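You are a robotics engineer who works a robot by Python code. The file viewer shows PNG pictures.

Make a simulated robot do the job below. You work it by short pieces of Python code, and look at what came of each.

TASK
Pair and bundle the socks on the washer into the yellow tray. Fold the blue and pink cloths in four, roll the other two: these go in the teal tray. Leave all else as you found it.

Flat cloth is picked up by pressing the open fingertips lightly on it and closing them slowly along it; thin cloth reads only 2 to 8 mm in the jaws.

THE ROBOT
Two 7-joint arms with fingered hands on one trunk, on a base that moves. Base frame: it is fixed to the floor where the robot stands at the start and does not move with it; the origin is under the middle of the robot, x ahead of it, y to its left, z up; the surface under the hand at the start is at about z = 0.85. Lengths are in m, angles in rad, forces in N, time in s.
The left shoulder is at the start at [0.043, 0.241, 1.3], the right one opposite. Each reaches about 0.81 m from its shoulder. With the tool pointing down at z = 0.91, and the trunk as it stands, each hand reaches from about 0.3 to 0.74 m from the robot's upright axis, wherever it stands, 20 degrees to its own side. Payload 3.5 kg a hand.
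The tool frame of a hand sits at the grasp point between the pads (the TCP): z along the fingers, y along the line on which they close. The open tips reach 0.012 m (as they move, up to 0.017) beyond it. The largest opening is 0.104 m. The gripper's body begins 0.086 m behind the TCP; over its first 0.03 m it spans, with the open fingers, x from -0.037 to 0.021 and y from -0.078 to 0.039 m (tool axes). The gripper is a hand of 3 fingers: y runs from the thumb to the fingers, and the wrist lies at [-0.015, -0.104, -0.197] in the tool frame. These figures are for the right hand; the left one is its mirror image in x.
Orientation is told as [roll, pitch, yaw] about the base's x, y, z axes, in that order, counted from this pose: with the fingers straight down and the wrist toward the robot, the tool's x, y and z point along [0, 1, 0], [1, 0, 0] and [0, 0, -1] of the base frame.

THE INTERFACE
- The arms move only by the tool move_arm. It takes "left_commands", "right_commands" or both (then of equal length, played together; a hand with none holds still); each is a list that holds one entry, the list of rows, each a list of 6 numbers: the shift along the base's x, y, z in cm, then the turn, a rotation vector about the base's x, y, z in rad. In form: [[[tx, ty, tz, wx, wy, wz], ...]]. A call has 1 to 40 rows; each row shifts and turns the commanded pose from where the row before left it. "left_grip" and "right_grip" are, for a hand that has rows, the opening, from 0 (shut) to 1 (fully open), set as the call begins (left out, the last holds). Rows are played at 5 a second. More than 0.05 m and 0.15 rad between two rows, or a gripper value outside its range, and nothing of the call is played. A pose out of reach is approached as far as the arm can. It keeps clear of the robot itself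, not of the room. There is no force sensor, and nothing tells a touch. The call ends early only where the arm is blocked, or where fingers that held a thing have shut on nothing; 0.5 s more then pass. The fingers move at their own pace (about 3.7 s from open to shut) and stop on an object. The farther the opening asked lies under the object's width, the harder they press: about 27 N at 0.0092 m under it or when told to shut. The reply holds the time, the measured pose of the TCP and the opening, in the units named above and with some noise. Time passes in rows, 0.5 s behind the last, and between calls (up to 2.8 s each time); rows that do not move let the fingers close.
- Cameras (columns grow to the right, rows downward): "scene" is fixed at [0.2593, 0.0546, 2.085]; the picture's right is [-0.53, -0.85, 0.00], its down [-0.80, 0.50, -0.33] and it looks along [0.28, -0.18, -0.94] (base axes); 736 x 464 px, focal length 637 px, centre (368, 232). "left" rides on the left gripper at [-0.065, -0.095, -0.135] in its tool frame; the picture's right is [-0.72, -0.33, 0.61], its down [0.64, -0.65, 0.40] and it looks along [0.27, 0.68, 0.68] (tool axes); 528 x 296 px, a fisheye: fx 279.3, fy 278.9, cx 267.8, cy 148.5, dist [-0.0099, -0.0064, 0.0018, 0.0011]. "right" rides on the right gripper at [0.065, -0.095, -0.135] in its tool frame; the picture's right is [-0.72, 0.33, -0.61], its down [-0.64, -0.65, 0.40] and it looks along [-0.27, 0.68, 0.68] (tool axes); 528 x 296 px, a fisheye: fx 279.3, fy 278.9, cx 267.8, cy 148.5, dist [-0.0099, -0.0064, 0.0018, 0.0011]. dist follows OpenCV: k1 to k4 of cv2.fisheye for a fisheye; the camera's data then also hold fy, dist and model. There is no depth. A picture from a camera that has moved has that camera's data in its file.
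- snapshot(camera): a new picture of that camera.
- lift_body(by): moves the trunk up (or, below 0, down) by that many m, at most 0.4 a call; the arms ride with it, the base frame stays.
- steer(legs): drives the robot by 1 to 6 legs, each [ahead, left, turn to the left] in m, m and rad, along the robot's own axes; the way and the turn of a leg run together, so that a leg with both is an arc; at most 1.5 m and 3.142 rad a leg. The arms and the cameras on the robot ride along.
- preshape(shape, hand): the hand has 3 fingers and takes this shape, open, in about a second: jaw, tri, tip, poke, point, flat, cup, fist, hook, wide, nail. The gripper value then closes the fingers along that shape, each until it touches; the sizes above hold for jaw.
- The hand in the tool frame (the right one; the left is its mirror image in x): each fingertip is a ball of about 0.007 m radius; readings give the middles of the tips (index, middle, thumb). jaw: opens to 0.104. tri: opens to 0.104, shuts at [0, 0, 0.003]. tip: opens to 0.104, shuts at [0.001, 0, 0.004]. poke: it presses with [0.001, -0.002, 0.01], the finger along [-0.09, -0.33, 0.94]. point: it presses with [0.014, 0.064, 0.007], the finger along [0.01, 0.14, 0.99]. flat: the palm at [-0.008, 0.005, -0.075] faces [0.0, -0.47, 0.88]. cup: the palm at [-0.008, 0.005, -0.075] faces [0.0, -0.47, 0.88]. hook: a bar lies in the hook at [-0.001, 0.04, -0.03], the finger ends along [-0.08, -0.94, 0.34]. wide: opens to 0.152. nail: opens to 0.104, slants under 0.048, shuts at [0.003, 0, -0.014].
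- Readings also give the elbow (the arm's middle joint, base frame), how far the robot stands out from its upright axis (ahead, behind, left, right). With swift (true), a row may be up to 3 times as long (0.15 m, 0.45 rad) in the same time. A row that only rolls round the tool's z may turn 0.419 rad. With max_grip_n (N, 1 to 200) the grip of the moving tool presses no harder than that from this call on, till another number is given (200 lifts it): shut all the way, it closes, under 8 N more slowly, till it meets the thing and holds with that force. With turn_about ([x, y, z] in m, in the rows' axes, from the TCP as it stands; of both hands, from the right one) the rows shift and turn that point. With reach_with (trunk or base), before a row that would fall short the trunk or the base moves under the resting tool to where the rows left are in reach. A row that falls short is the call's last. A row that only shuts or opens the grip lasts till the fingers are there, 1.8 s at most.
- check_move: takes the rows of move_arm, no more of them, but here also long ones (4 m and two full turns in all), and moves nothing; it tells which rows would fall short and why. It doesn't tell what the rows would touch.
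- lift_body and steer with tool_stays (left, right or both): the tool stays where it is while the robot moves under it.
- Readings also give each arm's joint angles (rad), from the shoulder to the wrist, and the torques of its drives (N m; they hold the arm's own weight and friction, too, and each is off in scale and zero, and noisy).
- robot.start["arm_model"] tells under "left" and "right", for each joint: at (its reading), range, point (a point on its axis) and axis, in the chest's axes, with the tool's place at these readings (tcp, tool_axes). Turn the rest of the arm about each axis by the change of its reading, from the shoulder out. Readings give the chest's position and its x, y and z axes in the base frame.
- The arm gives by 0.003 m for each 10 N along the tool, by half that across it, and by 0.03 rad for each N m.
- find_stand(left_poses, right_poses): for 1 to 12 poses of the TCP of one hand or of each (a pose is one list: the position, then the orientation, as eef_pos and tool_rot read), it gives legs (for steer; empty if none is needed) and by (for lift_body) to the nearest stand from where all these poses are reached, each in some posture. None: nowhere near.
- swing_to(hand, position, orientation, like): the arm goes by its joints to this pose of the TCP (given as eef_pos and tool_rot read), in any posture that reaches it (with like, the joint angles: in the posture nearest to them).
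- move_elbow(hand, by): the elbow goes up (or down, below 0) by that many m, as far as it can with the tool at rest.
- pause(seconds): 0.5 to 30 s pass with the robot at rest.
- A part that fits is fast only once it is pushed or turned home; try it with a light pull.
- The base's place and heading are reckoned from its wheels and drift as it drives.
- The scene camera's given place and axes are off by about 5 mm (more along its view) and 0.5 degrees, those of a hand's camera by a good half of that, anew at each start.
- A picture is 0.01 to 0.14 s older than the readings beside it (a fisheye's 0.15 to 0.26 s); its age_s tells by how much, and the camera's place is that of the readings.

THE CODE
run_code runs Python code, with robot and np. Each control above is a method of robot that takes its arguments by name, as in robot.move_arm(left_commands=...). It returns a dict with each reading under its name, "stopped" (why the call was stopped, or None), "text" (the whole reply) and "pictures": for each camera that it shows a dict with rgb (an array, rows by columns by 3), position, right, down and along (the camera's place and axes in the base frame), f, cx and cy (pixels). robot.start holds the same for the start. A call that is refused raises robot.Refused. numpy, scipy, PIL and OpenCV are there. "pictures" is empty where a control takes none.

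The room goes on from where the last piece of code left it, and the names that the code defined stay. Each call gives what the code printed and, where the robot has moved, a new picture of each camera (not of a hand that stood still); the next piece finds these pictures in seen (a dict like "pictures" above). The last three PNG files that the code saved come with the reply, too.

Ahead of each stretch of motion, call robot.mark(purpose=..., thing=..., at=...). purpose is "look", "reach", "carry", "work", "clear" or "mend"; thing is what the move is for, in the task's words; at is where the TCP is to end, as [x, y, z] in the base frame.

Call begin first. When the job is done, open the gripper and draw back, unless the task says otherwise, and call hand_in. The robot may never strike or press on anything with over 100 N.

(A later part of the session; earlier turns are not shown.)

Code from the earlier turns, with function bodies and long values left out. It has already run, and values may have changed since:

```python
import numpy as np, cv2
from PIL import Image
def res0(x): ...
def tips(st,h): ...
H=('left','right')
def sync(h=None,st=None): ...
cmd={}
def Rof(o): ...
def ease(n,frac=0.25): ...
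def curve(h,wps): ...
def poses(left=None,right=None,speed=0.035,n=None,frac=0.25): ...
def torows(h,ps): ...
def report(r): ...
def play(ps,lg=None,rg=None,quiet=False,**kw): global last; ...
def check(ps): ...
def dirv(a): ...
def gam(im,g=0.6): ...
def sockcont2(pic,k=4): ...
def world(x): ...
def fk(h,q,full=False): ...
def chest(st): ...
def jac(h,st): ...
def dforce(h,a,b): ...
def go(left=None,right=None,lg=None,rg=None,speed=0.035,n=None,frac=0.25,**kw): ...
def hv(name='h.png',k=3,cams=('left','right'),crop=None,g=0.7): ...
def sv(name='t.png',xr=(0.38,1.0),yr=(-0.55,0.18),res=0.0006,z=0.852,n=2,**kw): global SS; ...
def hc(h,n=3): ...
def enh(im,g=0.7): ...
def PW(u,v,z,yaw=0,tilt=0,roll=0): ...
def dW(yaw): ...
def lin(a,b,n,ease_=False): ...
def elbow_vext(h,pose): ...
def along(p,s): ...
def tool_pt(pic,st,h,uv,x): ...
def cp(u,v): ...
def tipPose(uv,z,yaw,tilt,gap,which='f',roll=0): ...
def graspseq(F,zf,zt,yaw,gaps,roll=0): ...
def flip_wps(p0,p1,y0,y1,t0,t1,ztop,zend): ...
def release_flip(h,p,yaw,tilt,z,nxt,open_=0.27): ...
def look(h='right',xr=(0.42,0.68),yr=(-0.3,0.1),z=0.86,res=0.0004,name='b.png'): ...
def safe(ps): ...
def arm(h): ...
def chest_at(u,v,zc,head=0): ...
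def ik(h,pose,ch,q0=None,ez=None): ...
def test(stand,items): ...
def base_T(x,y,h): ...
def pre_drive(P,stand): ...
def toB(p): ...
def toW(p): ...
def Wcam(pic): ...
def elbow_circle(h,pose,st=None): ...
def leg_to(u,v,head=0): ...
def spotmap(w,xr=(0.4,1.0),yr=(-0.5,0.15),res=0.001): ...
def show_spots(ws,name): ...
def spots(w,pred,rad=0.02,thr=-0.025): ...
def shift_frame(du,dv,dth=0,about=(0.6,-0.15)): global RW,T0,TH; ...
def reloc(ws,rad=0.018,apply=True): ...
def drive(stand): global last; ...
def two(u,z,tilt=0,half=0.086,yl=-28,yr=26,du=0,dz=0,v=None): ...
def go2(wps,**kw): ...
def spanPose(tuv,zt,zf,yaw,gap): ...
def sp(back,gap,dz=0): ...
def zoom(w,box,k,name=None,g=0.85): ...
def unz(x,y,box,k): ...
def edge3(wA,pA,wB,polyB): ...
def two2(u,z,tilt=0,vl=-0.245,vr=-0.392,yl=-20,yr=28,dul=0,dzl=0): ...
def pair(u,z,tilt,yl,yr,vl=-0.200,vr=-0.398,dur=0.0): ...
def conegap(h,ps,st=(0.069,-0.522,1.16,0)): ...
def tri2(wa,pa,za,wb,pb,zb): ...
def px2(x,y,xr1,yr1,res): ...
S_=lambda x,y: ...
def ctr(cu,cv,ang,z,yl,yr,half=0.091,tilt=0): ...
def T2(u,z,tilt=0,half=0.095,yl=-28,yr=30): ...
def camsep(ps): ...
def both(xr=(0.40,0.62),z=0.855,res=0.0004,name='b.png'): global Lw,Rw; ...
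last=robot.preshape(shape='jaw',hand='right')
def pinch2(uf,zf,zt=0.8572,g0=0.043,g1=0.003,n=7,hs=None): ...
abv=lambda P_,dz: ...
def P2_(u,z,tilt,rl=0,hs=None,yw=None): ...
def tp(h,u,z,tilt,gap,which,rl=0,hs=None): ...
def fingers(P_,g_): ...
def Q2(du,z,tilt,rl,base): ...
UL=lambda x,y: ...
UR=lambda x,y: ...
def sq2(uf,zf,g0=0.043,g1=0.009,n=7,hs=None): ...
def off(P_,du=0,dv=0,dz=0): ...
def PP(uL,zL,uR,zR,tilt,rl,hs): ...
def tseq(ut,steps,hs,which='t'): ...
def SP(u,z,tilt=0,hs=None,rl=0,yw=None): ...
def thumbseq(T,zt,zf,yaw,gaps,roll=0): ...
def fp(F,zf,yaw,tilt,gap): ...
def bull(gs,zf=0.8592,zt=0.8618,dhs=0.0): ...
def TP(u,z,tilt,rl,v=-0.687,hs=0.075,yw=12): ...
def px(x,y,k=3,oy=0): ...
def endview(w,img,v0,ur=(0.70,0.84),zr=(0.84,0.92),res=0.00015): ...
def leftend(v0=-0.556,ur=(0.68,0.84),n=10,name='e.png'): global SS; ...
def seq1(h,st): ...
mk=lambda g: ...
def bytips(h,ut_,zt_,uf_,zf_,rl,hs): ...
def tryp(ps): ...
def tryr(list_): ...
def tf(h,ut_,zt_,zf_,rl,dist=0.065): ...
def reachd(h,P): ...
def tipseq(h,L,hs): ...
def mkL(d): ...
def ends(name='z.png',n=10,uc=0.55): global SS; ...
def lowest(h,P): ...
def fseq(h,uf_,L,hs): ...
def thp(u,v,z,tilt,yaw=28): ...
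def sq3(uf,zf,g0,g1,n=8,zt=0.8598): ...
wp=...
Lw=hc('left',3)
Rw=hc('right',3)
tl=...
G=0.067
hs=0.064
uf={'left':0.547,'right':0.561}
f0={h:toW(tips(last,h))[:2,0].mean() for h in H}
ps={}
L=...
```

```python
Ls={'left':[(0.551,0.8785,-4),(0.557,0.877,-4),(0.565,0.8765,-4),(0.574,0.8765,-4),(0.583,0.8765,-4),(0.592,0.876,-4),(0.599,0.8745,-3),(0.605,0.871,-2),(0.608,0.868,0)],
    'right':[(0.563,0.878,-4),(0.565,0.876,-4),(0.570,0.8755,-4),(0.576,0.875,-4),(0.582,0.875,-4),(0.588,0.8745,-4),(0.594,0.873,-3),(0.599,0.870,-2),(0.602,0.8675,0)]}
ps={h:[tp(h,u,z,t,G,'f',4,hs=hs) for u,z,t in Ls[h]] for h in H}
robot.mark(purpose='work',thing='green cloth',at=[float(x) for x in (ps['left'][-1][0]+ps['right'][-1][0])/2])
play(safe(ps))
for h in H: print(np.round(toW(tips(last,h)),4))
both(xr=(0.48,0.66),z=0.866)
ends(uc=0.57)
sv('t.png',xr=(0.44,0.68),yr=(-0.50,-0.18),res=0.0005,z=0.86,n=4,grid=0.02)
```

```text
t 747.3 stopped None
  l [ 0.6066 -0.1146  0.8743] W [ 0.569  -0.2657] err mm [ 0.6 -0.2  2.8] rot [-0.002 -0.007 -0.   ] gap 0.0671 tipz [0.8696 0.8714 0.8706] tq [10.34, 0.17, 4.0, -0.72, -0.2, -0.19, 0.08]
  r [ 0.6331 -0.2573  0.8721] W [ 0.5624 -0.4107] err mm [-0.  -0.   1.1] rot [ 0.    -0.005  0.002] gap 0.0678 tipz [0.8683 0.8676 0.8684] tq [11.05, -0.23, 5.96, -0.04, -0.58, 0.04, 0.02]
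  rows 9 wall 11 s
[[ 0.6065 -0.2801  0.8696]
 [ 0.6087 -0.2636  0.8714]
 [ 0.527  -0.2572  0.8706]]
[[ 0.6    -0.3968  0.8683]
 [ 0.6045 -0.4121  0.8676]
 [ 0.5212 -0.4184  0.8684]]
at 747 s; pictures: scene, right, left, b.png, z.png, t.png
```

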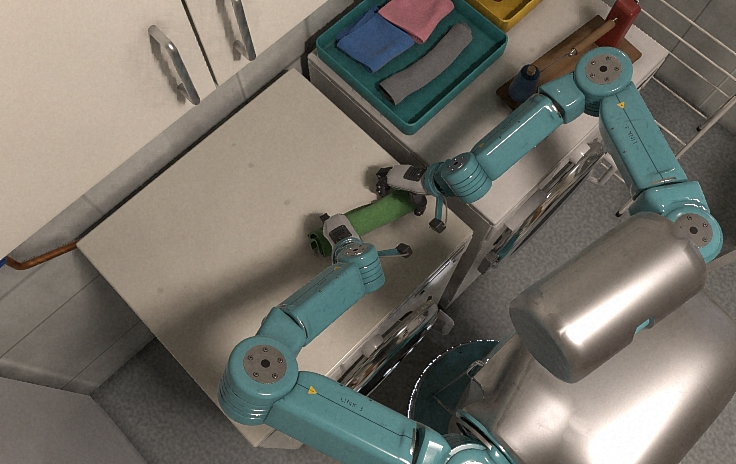

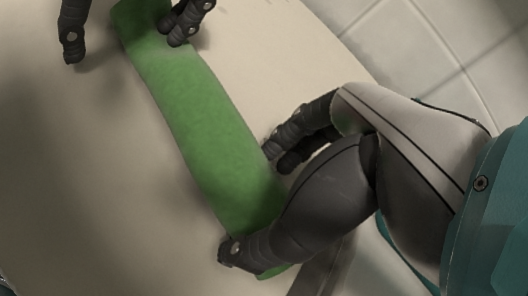

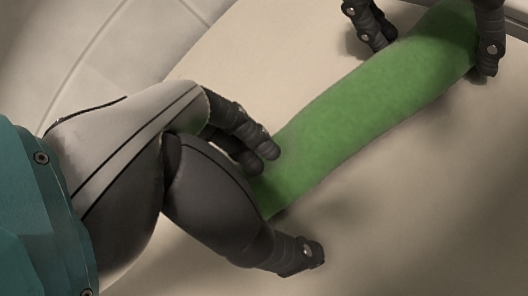

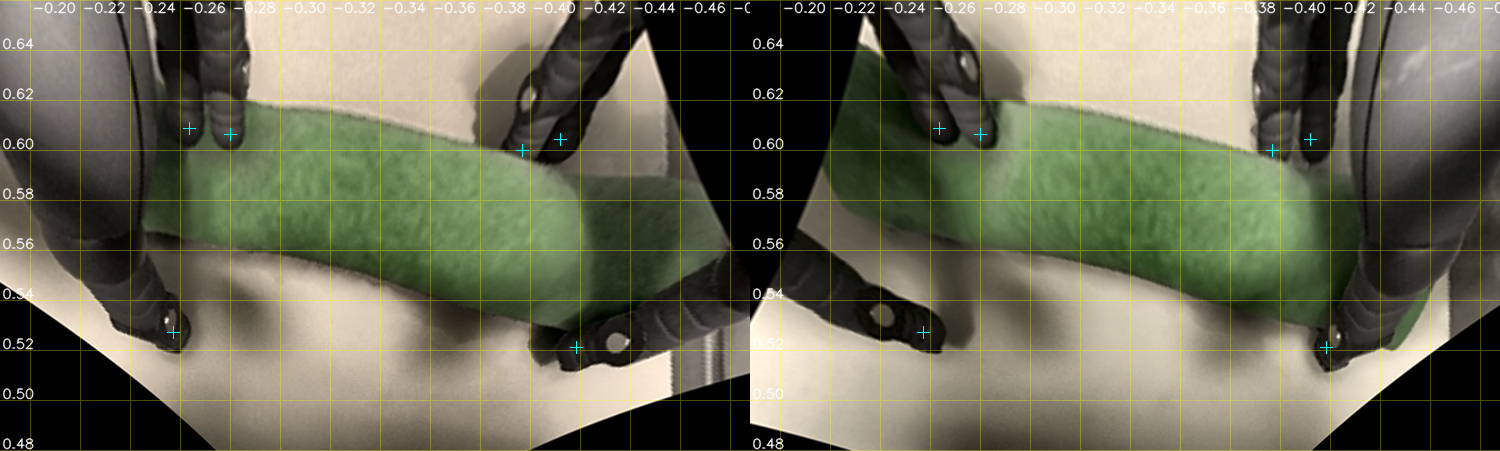

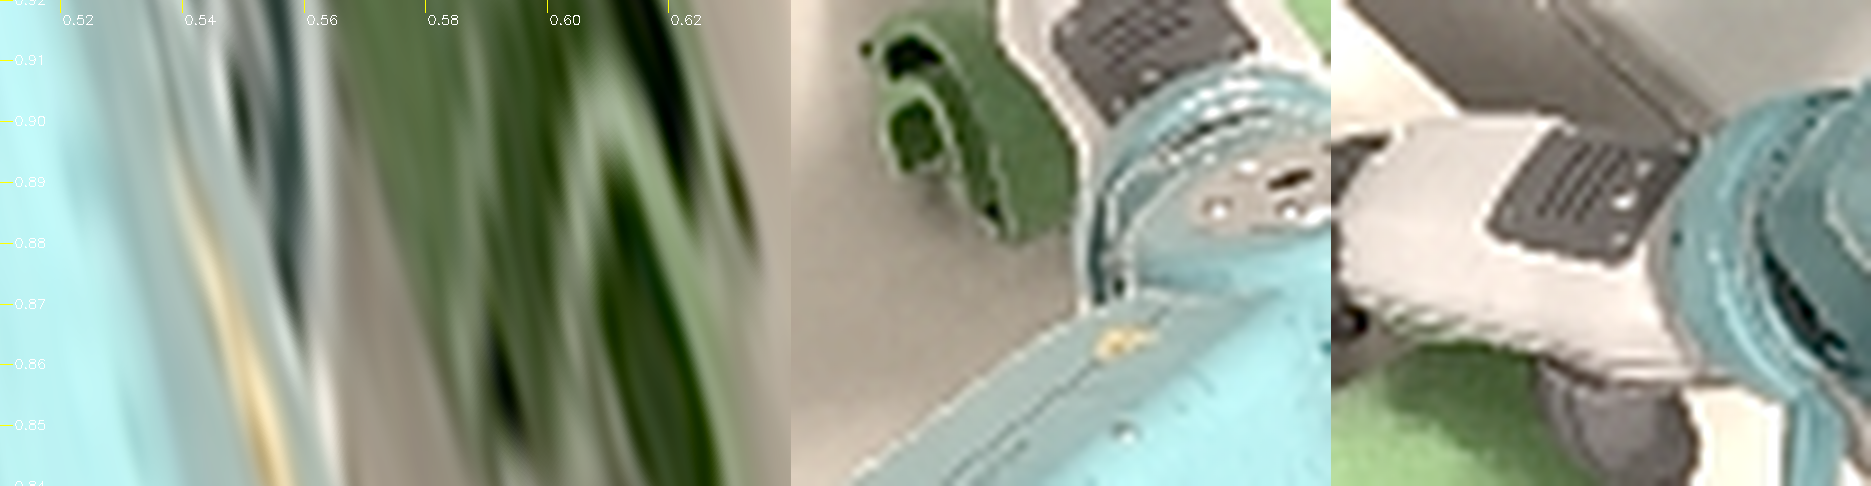

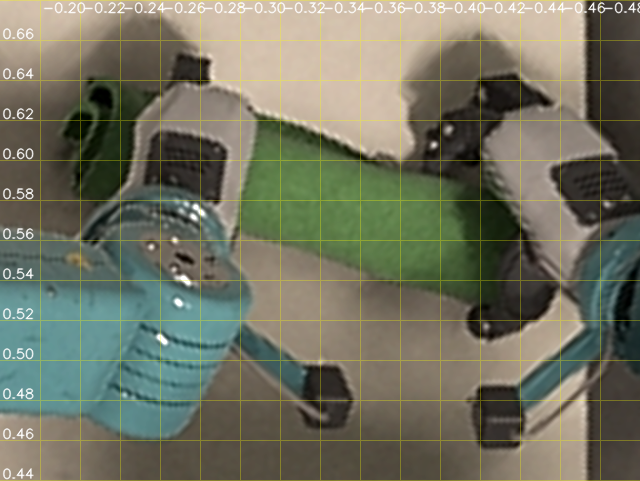

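```python
Ll=[(0.528,0.869,0.602,0.8702),(0.527,0.868,0.596,0.8702),(0.527,0.867,0.590,0.8702),(0.526,0.8665,0.584,0.8702),(0.526,0.866,0.579,0.8702),(0.530,0.866,0.577,0.8702),(0.535,0.866,0.577,0.8702),(0.541,0.866,0.577,0.8702),(0.546,0.866,0.577,0.8702),(0.551,0.8662,0.577,0.8702),(0.553,0.8665,0.577,0.8702)]
Lr=[(0.526,0.869,0.601,0.876),(0.525,0.869,0.594,0.883),(0.523,0.868,0.586,0.883),(0.522,0.867,0.580,0.877),(0.524,0.866,0.577,0.871),(0.530,0.866,0.577,0.8702),(0.535,0.866,0.577,0.8702),(0.541,0.866,0.577,0.8702),(0.546,0.866,0.577,0.8702),(0.551,0.8662,0.577,0.8702),(0.553,0.8665,0.577,0.8702)]
ps={}
for h,L in (('left',Ll),('right',Lr)):
    ps[h],g_,tl=tipseq(h,[p+(4,) for p in L],0.066); print(tl)
print(camsep(ps))
robot.mark(purpose='mend',thing='green cloth',at=[float(x) for x in (ps['left'][-1][0]+ps['right'][-1][0])/2])
play(safe(ps),lg=0,rg=0,max_grip_n=9)
print(last['left_fingertips'],last['right_fingertips'])
Lw=hc('left',3); Rw=hc('right',3)
Image.fromarray(np.vstack([cv2.resize(enh(w['rgb']),None,fx=2,fy=2) for w in (Lw,Rw)])).save('h.png')
ends(uc=0.57)
sv('t.png',xr=(0.44,0.68),yr=(-0.50,-0.18),res=0.0005,z=0.86,n=4,grid=0.02)
```

```text
[np.float64(-0.9), np.float64(-1.8), np.float64(-2.8), np.float64(-3.6), np.float64(-4.4), np.float64(-5.0), np.float64(-5.6), np.float64(-6.5), np.float64(-7.5), np.float64(-8.6), np.float64(-8.6)]
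[np.float64(-5.2), np.float64(-11.2), np.float64(-13.1), np.float64(-9.6), np.float64(-5.3), np.float64(-5.0), np.float64(-5.6), np.float64(-6.5), np.float64(-7.5), np.float64(-8.6), np.float64(-8.6)]
0.0770616120140827
t 750.1 stopped None
  l [ 0.6047 -0.119   0.8748] W [ 0.5661 -0.2695] err mm [ 1.6 -0.1  3. ] rot [ 0.002 -0.004 -0.   ] gap 0.0029 tipz [0.8715 0.8702 0.8673] tq [9.87, -0.1, 3.45, 0.53, 0.32, 0.14, -0.03]
  r [ 0.6345 -0.2528  0.8739] W [ 0.5648 -0.4066] err mm [0.2 0.3 2.1] rot [ 0.001 -0.002  0.003] gap 0.0055 tipz [0.8707 0.869  0.8668] tq [9.7, 0.74, 4.42, 0.47, -0.01, -0.18, -0.01]
  rows 11 wall 15 s
[[-0.0057, 0.0088, 0.0051], [0.0115, 0.0101, 0.0055], [-0.0004, -0.0181, 0.0048]] [[0.007, 0.0061, 0.0047], [-0.0124, 0.0062, 0.0051], [0.0002, -0.0212, 0.004]]
at 751 s; pictures: scene, right, left, h.png, z.png, t.png
```

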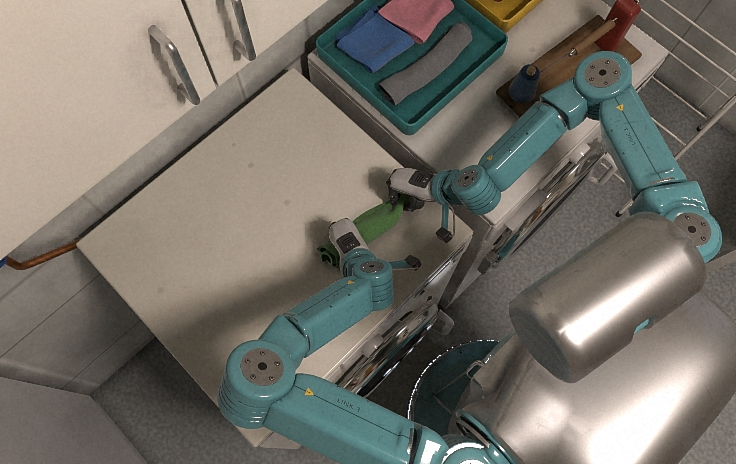

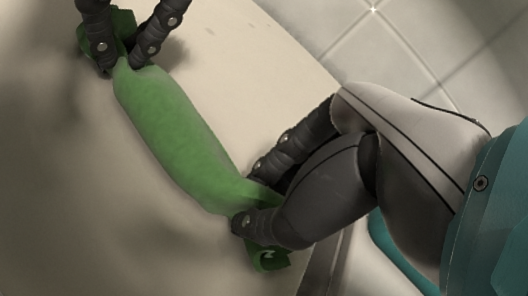

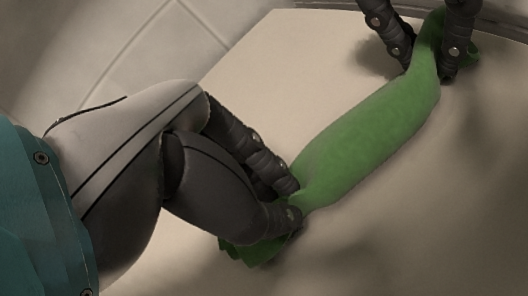

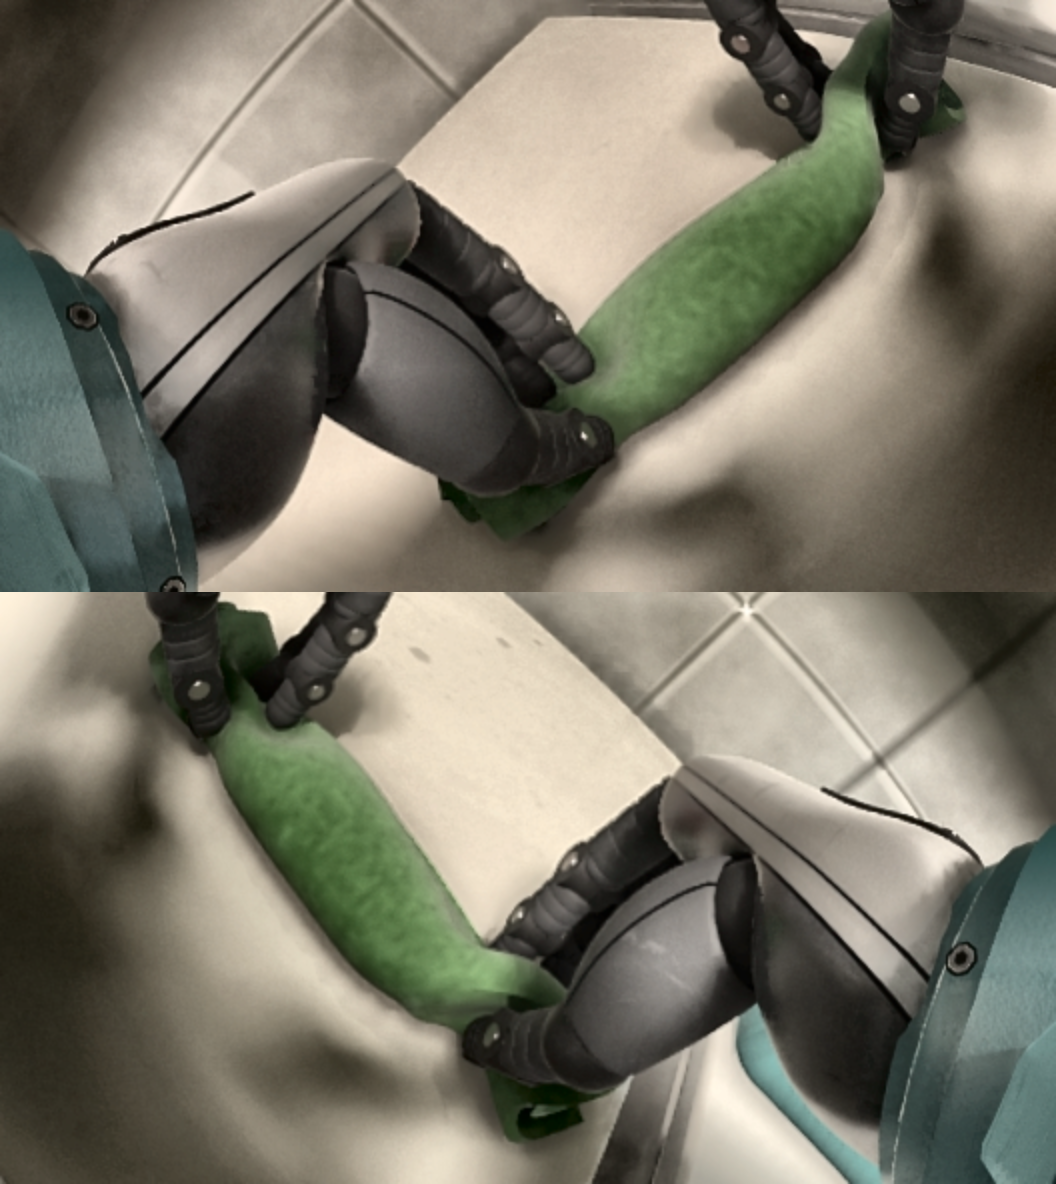

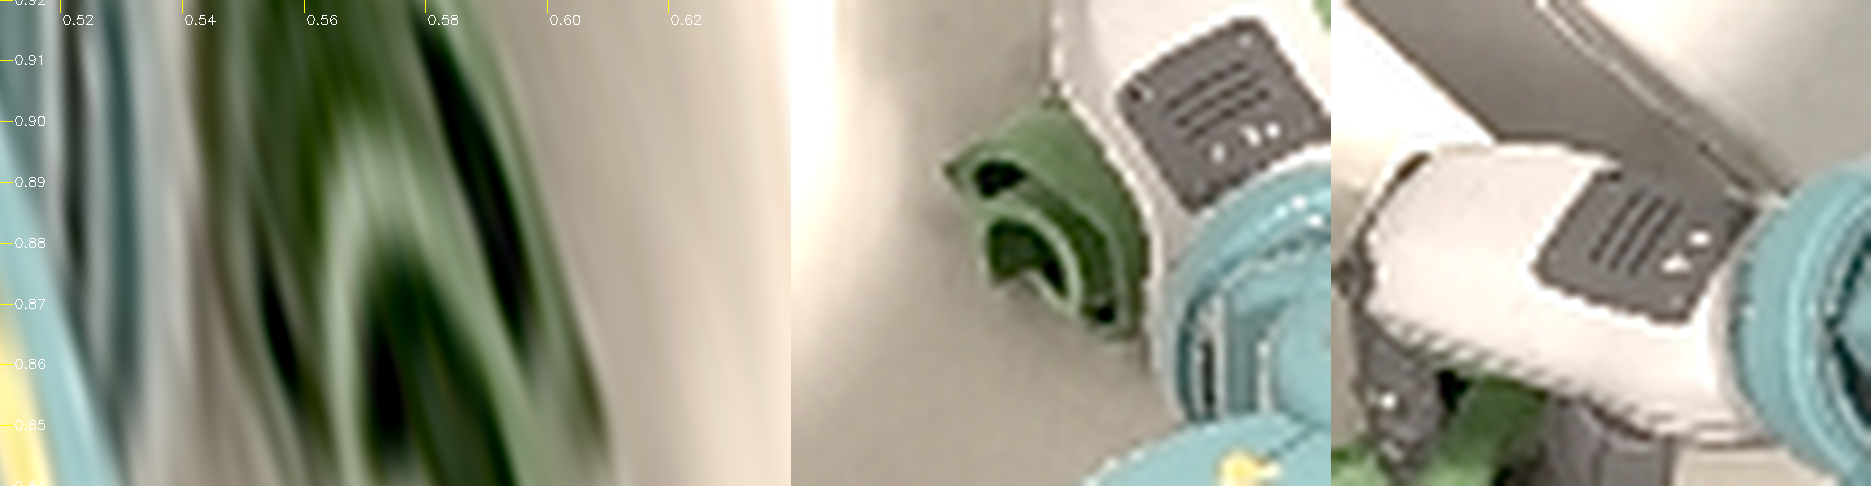

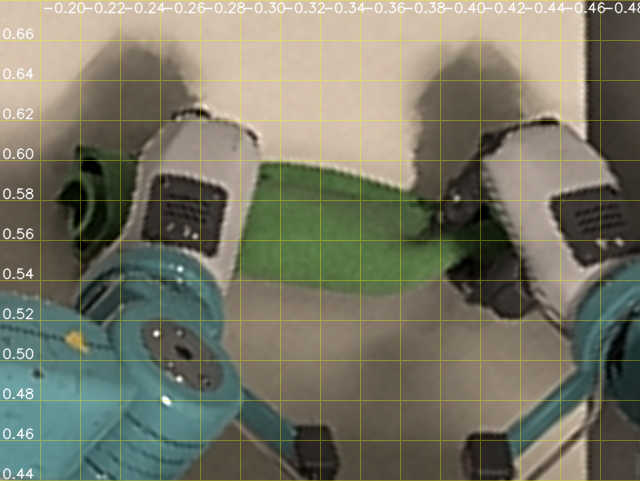

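```python
wp=[PP(0.562,0.881,0.562,0.880,0,5,0.070),PP(0.558,0.886,0.560,0.884,24,9,0.072),PP(0.556,0.884,0.560,0.882,46,12,0.073)]
print([[round(reachd(h,P),4) for h,P in zip(H,w)] for w in wp])
ps=poses([w[0] for w in wp],[w[1] for w in wp],n=10); print(camsep(ps)); safe(ps); play(ps)
print(last['left_fingertips'],last['right_fingertips'])
Lw=hc('left',3); Rw=hc('right',3)
Image.fromarray(np.vstack([cv2.resize(enh(w['rgb']),None,fx=2,fy=2) for w in (Lw,Rw)])).save('h.png')
ends(uc=0.555)
sv('t.png',xr=(0.44,0.68),yr=(-0.50,-0.18),res=0.0005,z=0.86,n=4,grid=0.02)
```

```text
[[np.float64(0.3469), np.float64(0.3472)], [np.float64(0.4213), np.float64(0.4235)], [np.float64(0.5003), np.float64(0.5044)]]
0.060594578917309135
t 753.0 stopped None
  l [ 0.5943 -0.1181  0.8845] W [ 0.5562 -0.2663] err mm [ 0.5 -1.2  0.5] rot [-0.001  0.    -0.002] gap 0.0025 tipz [0.8795 0.8767 0.8911] tq [15.49, 0.57, 5.27, -1.66, -0.08, -0.36, -0.07]
  r [ 0.6313 -0.258   0.8819] W [ 0.5605 -0.4109] err mm [ 0.5  0.2 -0.1] rot [ 0.003 -0.001  0.002] gap 0.001 tipz [0.8771 0.8762 0.8932] tq [14.98, 0.68, 4.92, -1.17, -0.03, -0.46, -0.08]
  rows 10 wall 15 s
[[-0.0057, 0.004, 0.0043], [0.0106, 0.0059, 0.003], [0.002, -0.0123, 0.0029]] [[0.0046, 0.0034, 0.0044], [-0.0111, 0.0017, 0.0042], [-0.0006, -0.0198, 0.0041]]
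at 753 s; pictures: scene, right, left, h.png, z.png, t.png
```

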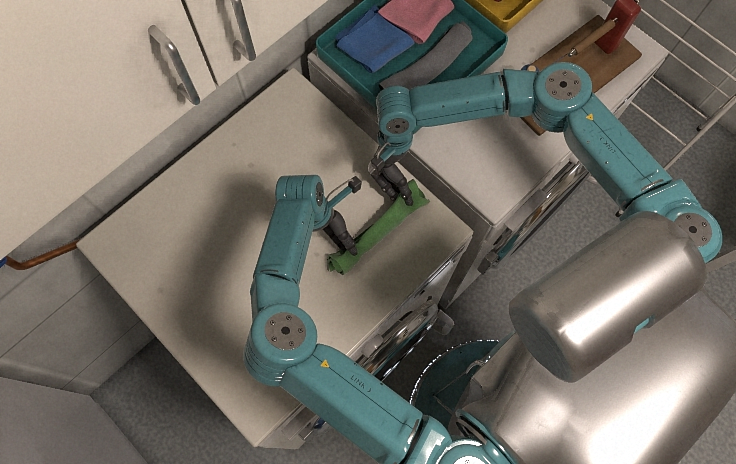

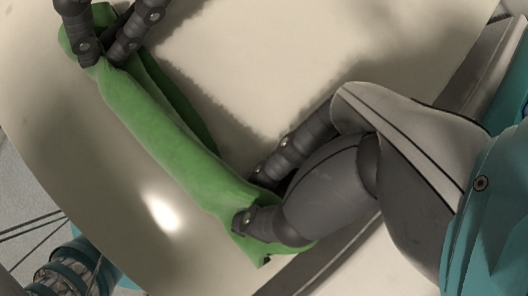

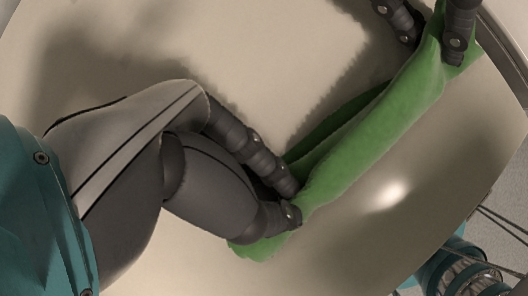

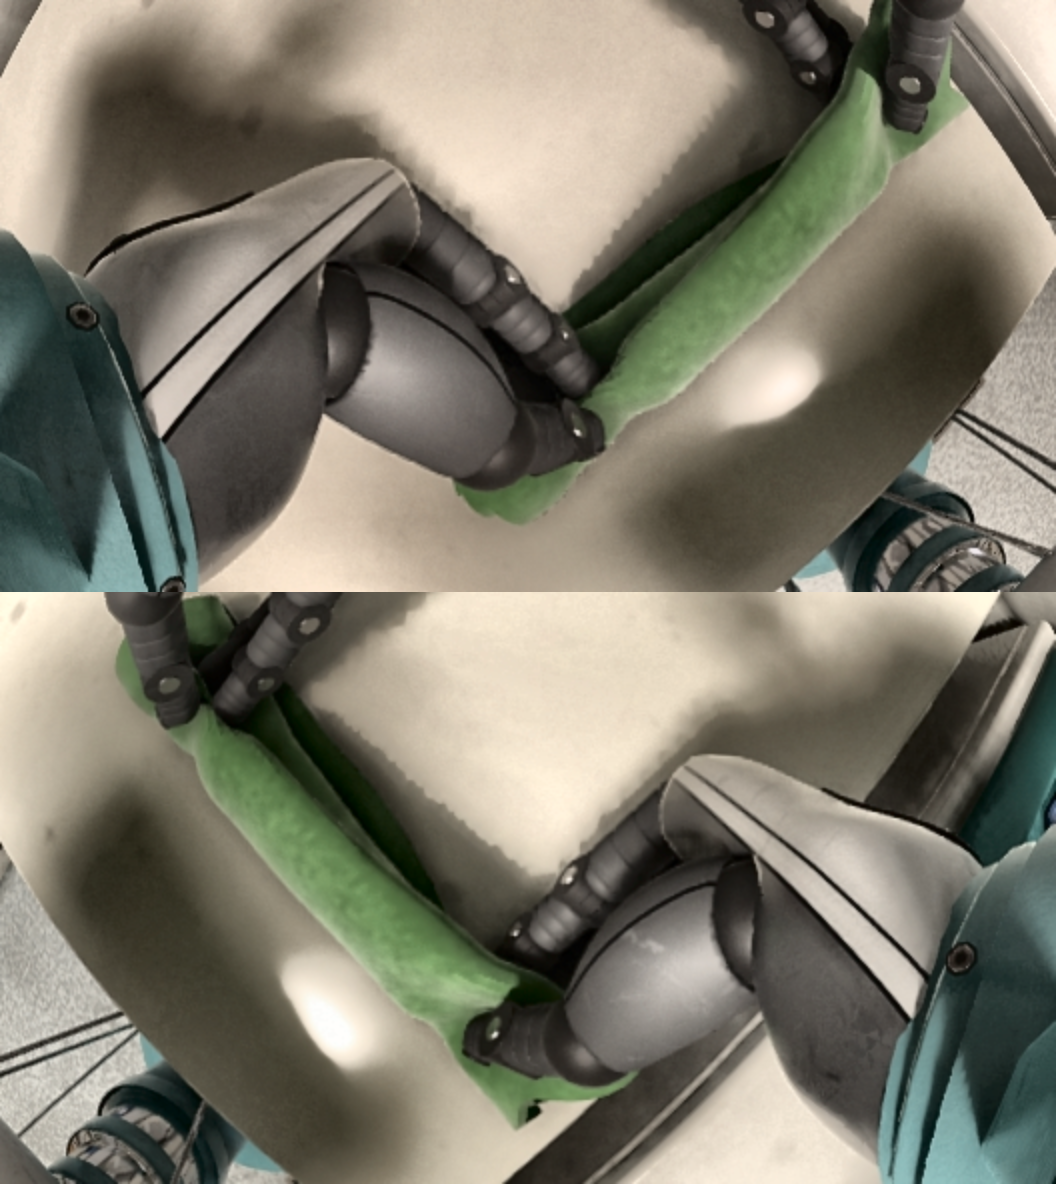

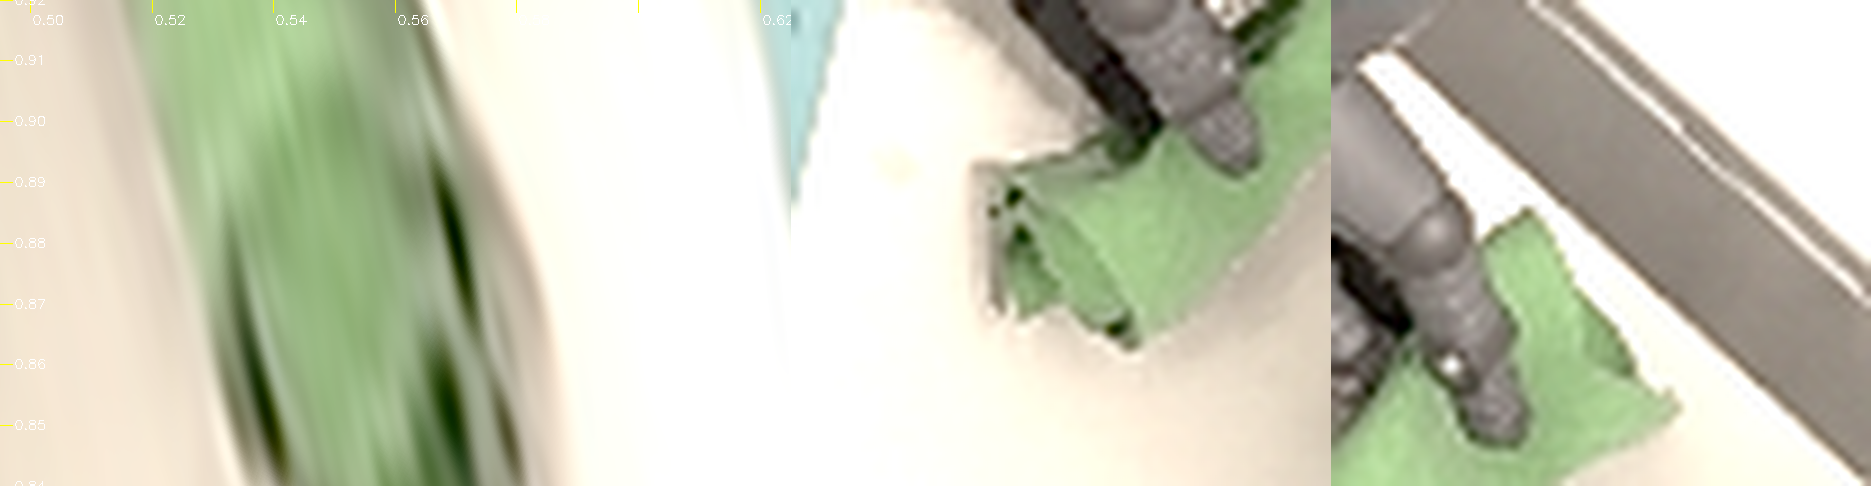

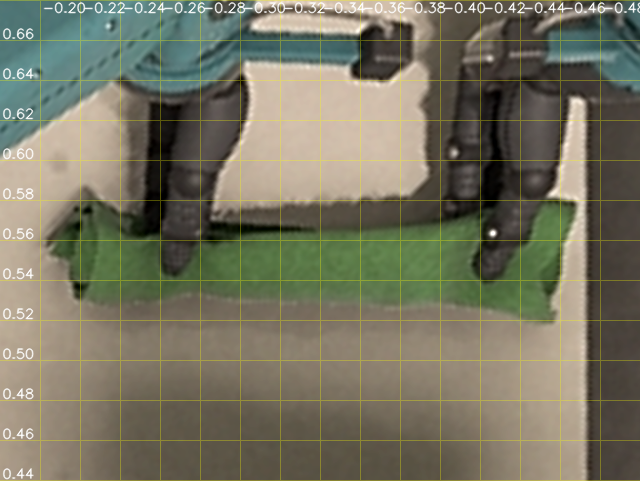

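```python
Ll=[(0.5455,0.888,0.557,0.875,11),(0.546,0.884,0.558,0.871,11)]
Lo=[(0.546,0.885,0.559,0.870,10),(0.545,0.887,0.562,0.869,10),(0.544,0.890,0.566,0.868,9),(0.542,0.892,0.571,0.868,8),(0.539,0.893,0.576,0.868,7),(0.535,0.893,0.580,0.868,6),(0.530,0.892,0.583,0.868,6),(0.525,0.889,0.586,0.868,5),(0.520,0.884,0.588,0.868,5),(0.516,0.878,0.589,0.868,4)]
p1,_,t1=tipseq('left',Ll,0.071); p2,g_,t2=tipseq('left',Lo,0.069); print(t1,t2,g_)
pr=lin(cmd['right'],PP(0,0.88,0.556,0.879,34,9,0.072)[1],12,True)
ps={'left':p1,'right':pr[:2]}; print(np.round(torows('left',p1),2))
robot.mark(purpose='reach',thing='green cloth (rolled)',at=list(map(float,p2[-1][0])))
play(safe(ps),quiet=True)
ps={'left':p2,'right':pr[2:]}; print(camsep(ps))
play(safe(ps),lg=0.061/0.104)
print(last['right_fingertips'])
for h in H: print(np.round(toW(tips(last,h)),4))
both(xr=(0.48,0.66),z=0.866)
Image.fromarray(np.vstack([cv2.resize(enh(w['rgb']),None,fx=2,fy=2) for w in (Lw,Rw)])).save('h.png')
ends(uc=0.555)
```

```text
[np.float64(47.9), np.float64(46.7)] [np.float64(48.5), np.float64(46.0), np.float64(44.4), np.float64(39.0), np.float64(33.5), np.float64(28.5), np.float64(23.9), np.float64(18.6), np.float64(13.0), np.float64(7.6)] 0.0612978470846475
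[[-0.19 -0.11 -0.02  0.01  0.03 -0.01]
 [ 0.07  0.02 -0.39  0.   -0.02  0.  ]]
0.05236259359101057
t 756.3 stopped None
  l [ 0.5908 -0.1136  0.8764] W [ 0.5538 -0.2611] err mm [ 0.8  0.2 -0.1] rot [-0.003 -0.002  0.   ] gap 0.0644 tipz [0.8681 0.8666 0.8783] tq [12.34, -0.18, 5.26, -0.58, -0.09, -0.2, 0.0]
  r [ 0.6273 -0.2581  0.879 ] W [ 0.5566 -0.4101] err mm [ 0.6  0.  -0. ] rot [-0.002  0.001 -0.002] gap 0.001 tipz [0.8741 0.8726 0.8861] tq [14.31, 0.75, 6.15, -0.47, 0.09, -0.15, -0.04]
  rows 10 wall 22 s
[[0.0046, 0.0034, 0.0044], [-0.011, 0.003, 0.0041], [-0.0003, -0.0188, 0.0041]]
[[ 0.5868 -0.2751  0.8681]
 [ 0.5947 -0.2582  0.8666]
 [ 0.5157 -0.2535  0.8783]]
[[ 0.5563 -0.4049  0.8741]
 [ 0.558  -0.4203  0.8726]
 [ 0.539  -0.4135  0.8861]]
at 757 s; pictures: scene, right, left, b.png, h.png, z.png
```

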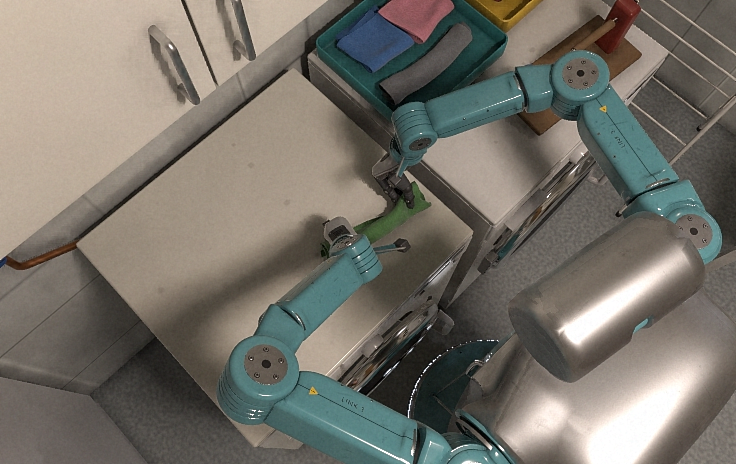

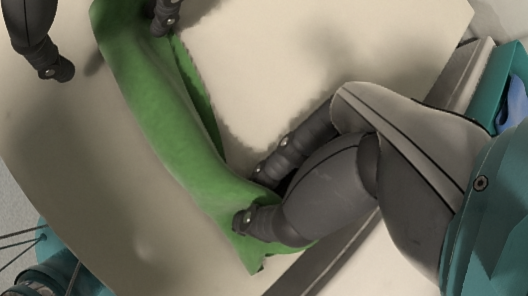

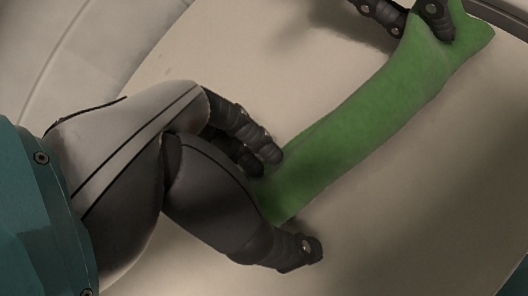

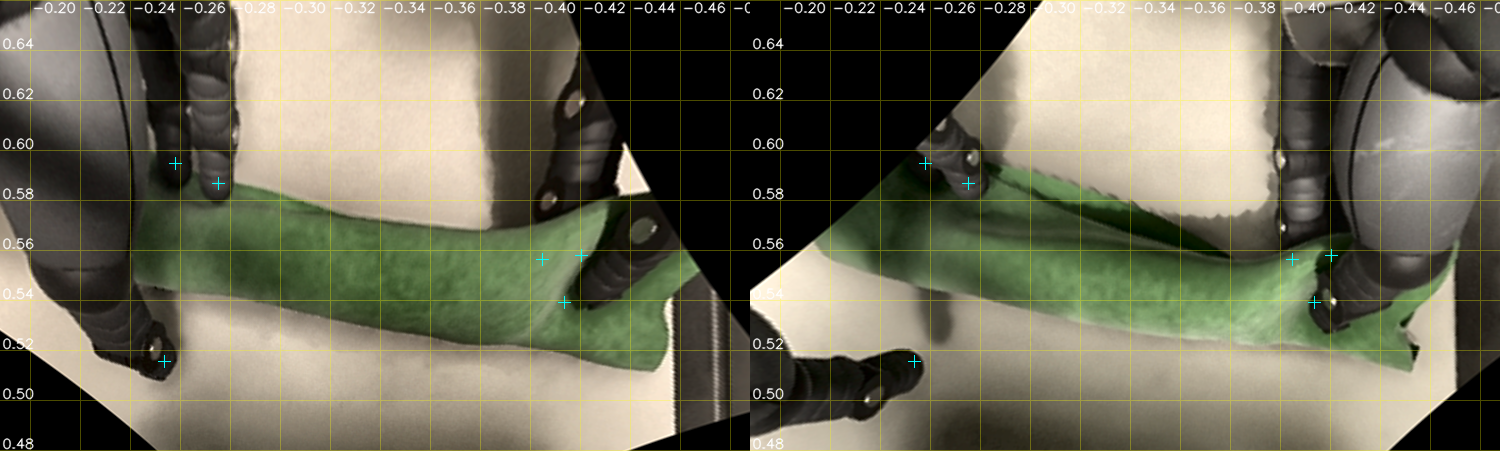

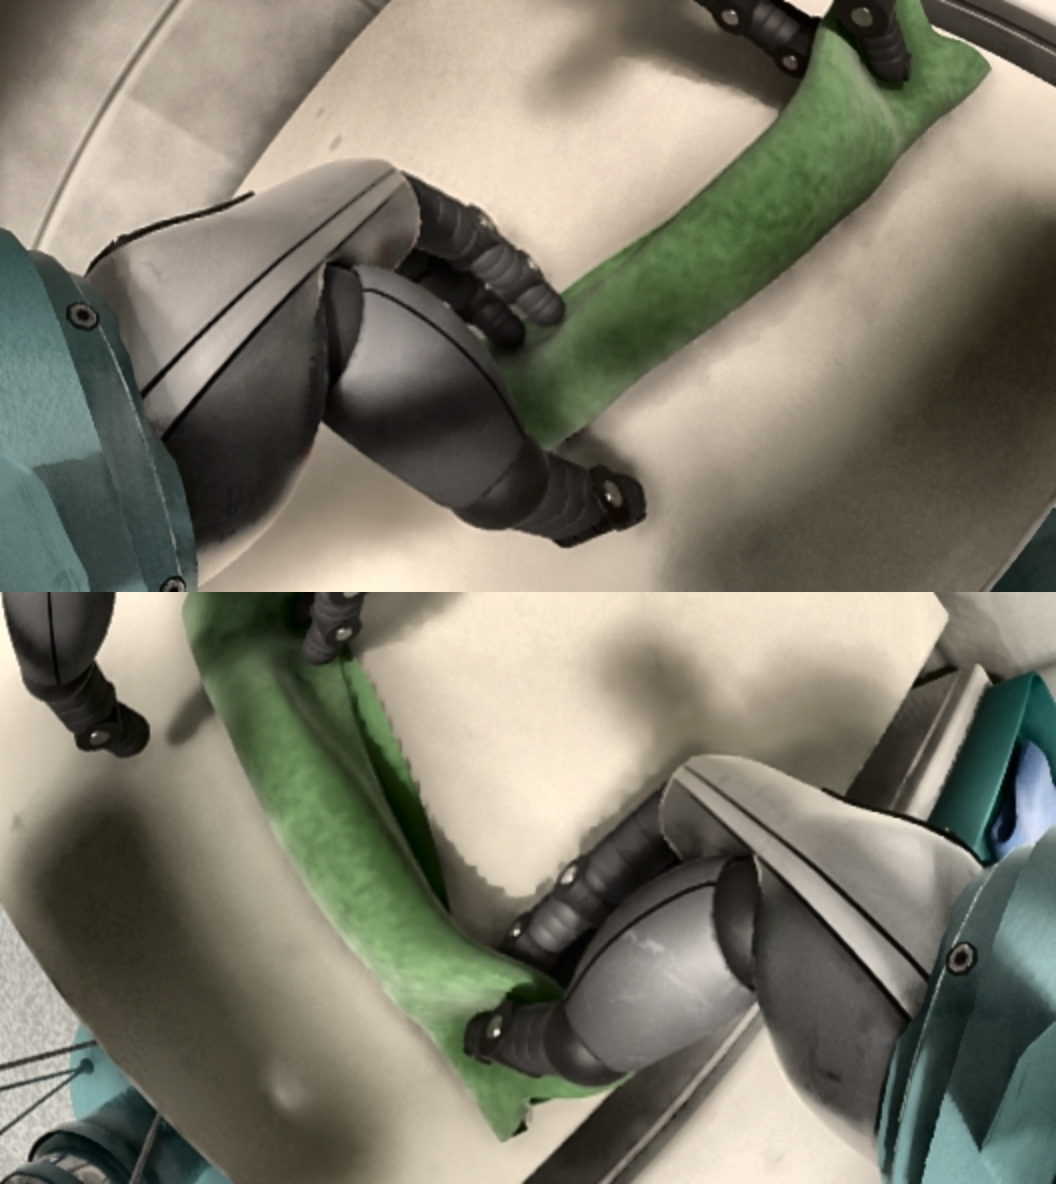

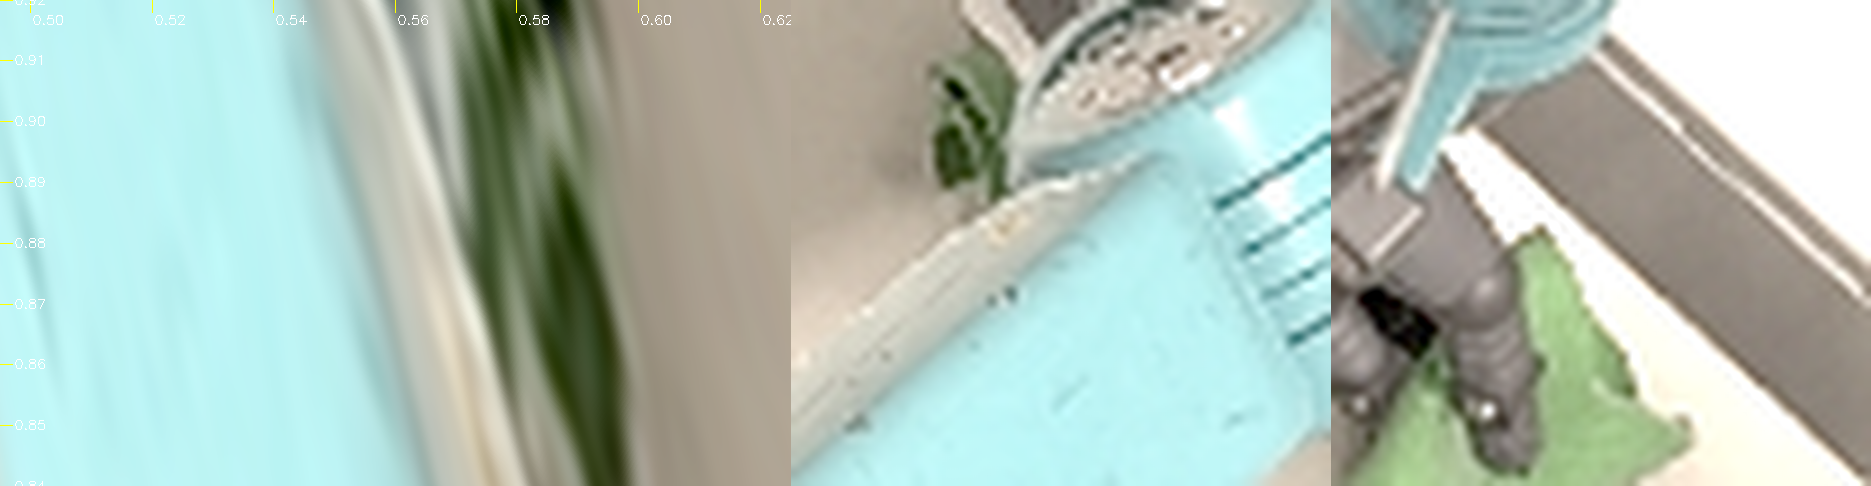

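```python
Lo=[(0.517,0.878,0.591,0.876,4),(0.521,0.876,0.596,0.883,4),(0.528,0.873,0.604,0.882,4),(0.534,0.869,0.610,0.874,4),(0.536,0.866,0.612,0.866,3),(0.536,0.8645,0.612,0.8598,2)]
p2,g_,t2=tipseq('left',Lo,0.066); print(t2,g_)
pr=lin(cmd['right'],PP(0,0.88,0.566,0.876,14,7,0.072)[1],6,True)
ps={'left':p2,'right':pr}; print(camsep(ps))
play(safe(ps))
print(last['right_fingertips'])
for h in H: print(np.round(toW(tips(last,h)),4))
both(xr=(0.48,0.66),z=0.860)
Image.fromarray(np.vstack([cv2.resize(enh(w['rgb']),None,fx=2,fy=2) for w in (Lw,Rw)])).save('h.png')
ends(uc=0.57)
```

```text
[np.float64(1.5), np.float64(-5.2), np.float64(-6.6), np.float64(-3.7), np.float64(0.0), np.float64(3.5)] 0.0638399085692312
0.07897608410385923
t 758.4 stopped None
  l [ 0.6116 -0.1121  0.8656] W [ 0.5744 -0.2644] err mm [ 0.3 -0.5 -0. ] rot [-0.002  0.003 -0.   ] gap 0.0631 tipz [0.8598 0.8579 0.8649] tq [13.72, 0.51, 5.76, -1.25, -0.44, 0.04, 0.0]
  r [ 0.6367 -0.2559  0.8766] W [ 0.5662 -0.4101] err mm [ 0.3 -0.1  0.6] rot [-0.002 -0.001 -0.002] gap 0.0013 tipz [0.8714 0.87   0.8779] tq [11.49, -0.43, 5.67, -0.91, -0.18, 0.12, -0.04]
  rows 6 wall 9 s
[[0.0048, 0.0045, 0.0048], [-0.0114, 0.0037, 0.0045], [-0.0003, -0.0179, 0.0031]]
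[[ 0.6098 -0.2776  0.8598]
 [ 0.6124 -0.2612  0.8579]
 [ 0.5362 -0.2567  0.8649]]
[[ 0.5684 -0.4042  0.8714]
 [ 0.5706 -0.4202  0.87  ]
 [ 0.5485 -0.4138  0.8779]]
at 758 s; pictures: scene, right, left, b.png, h.png, z.png
```

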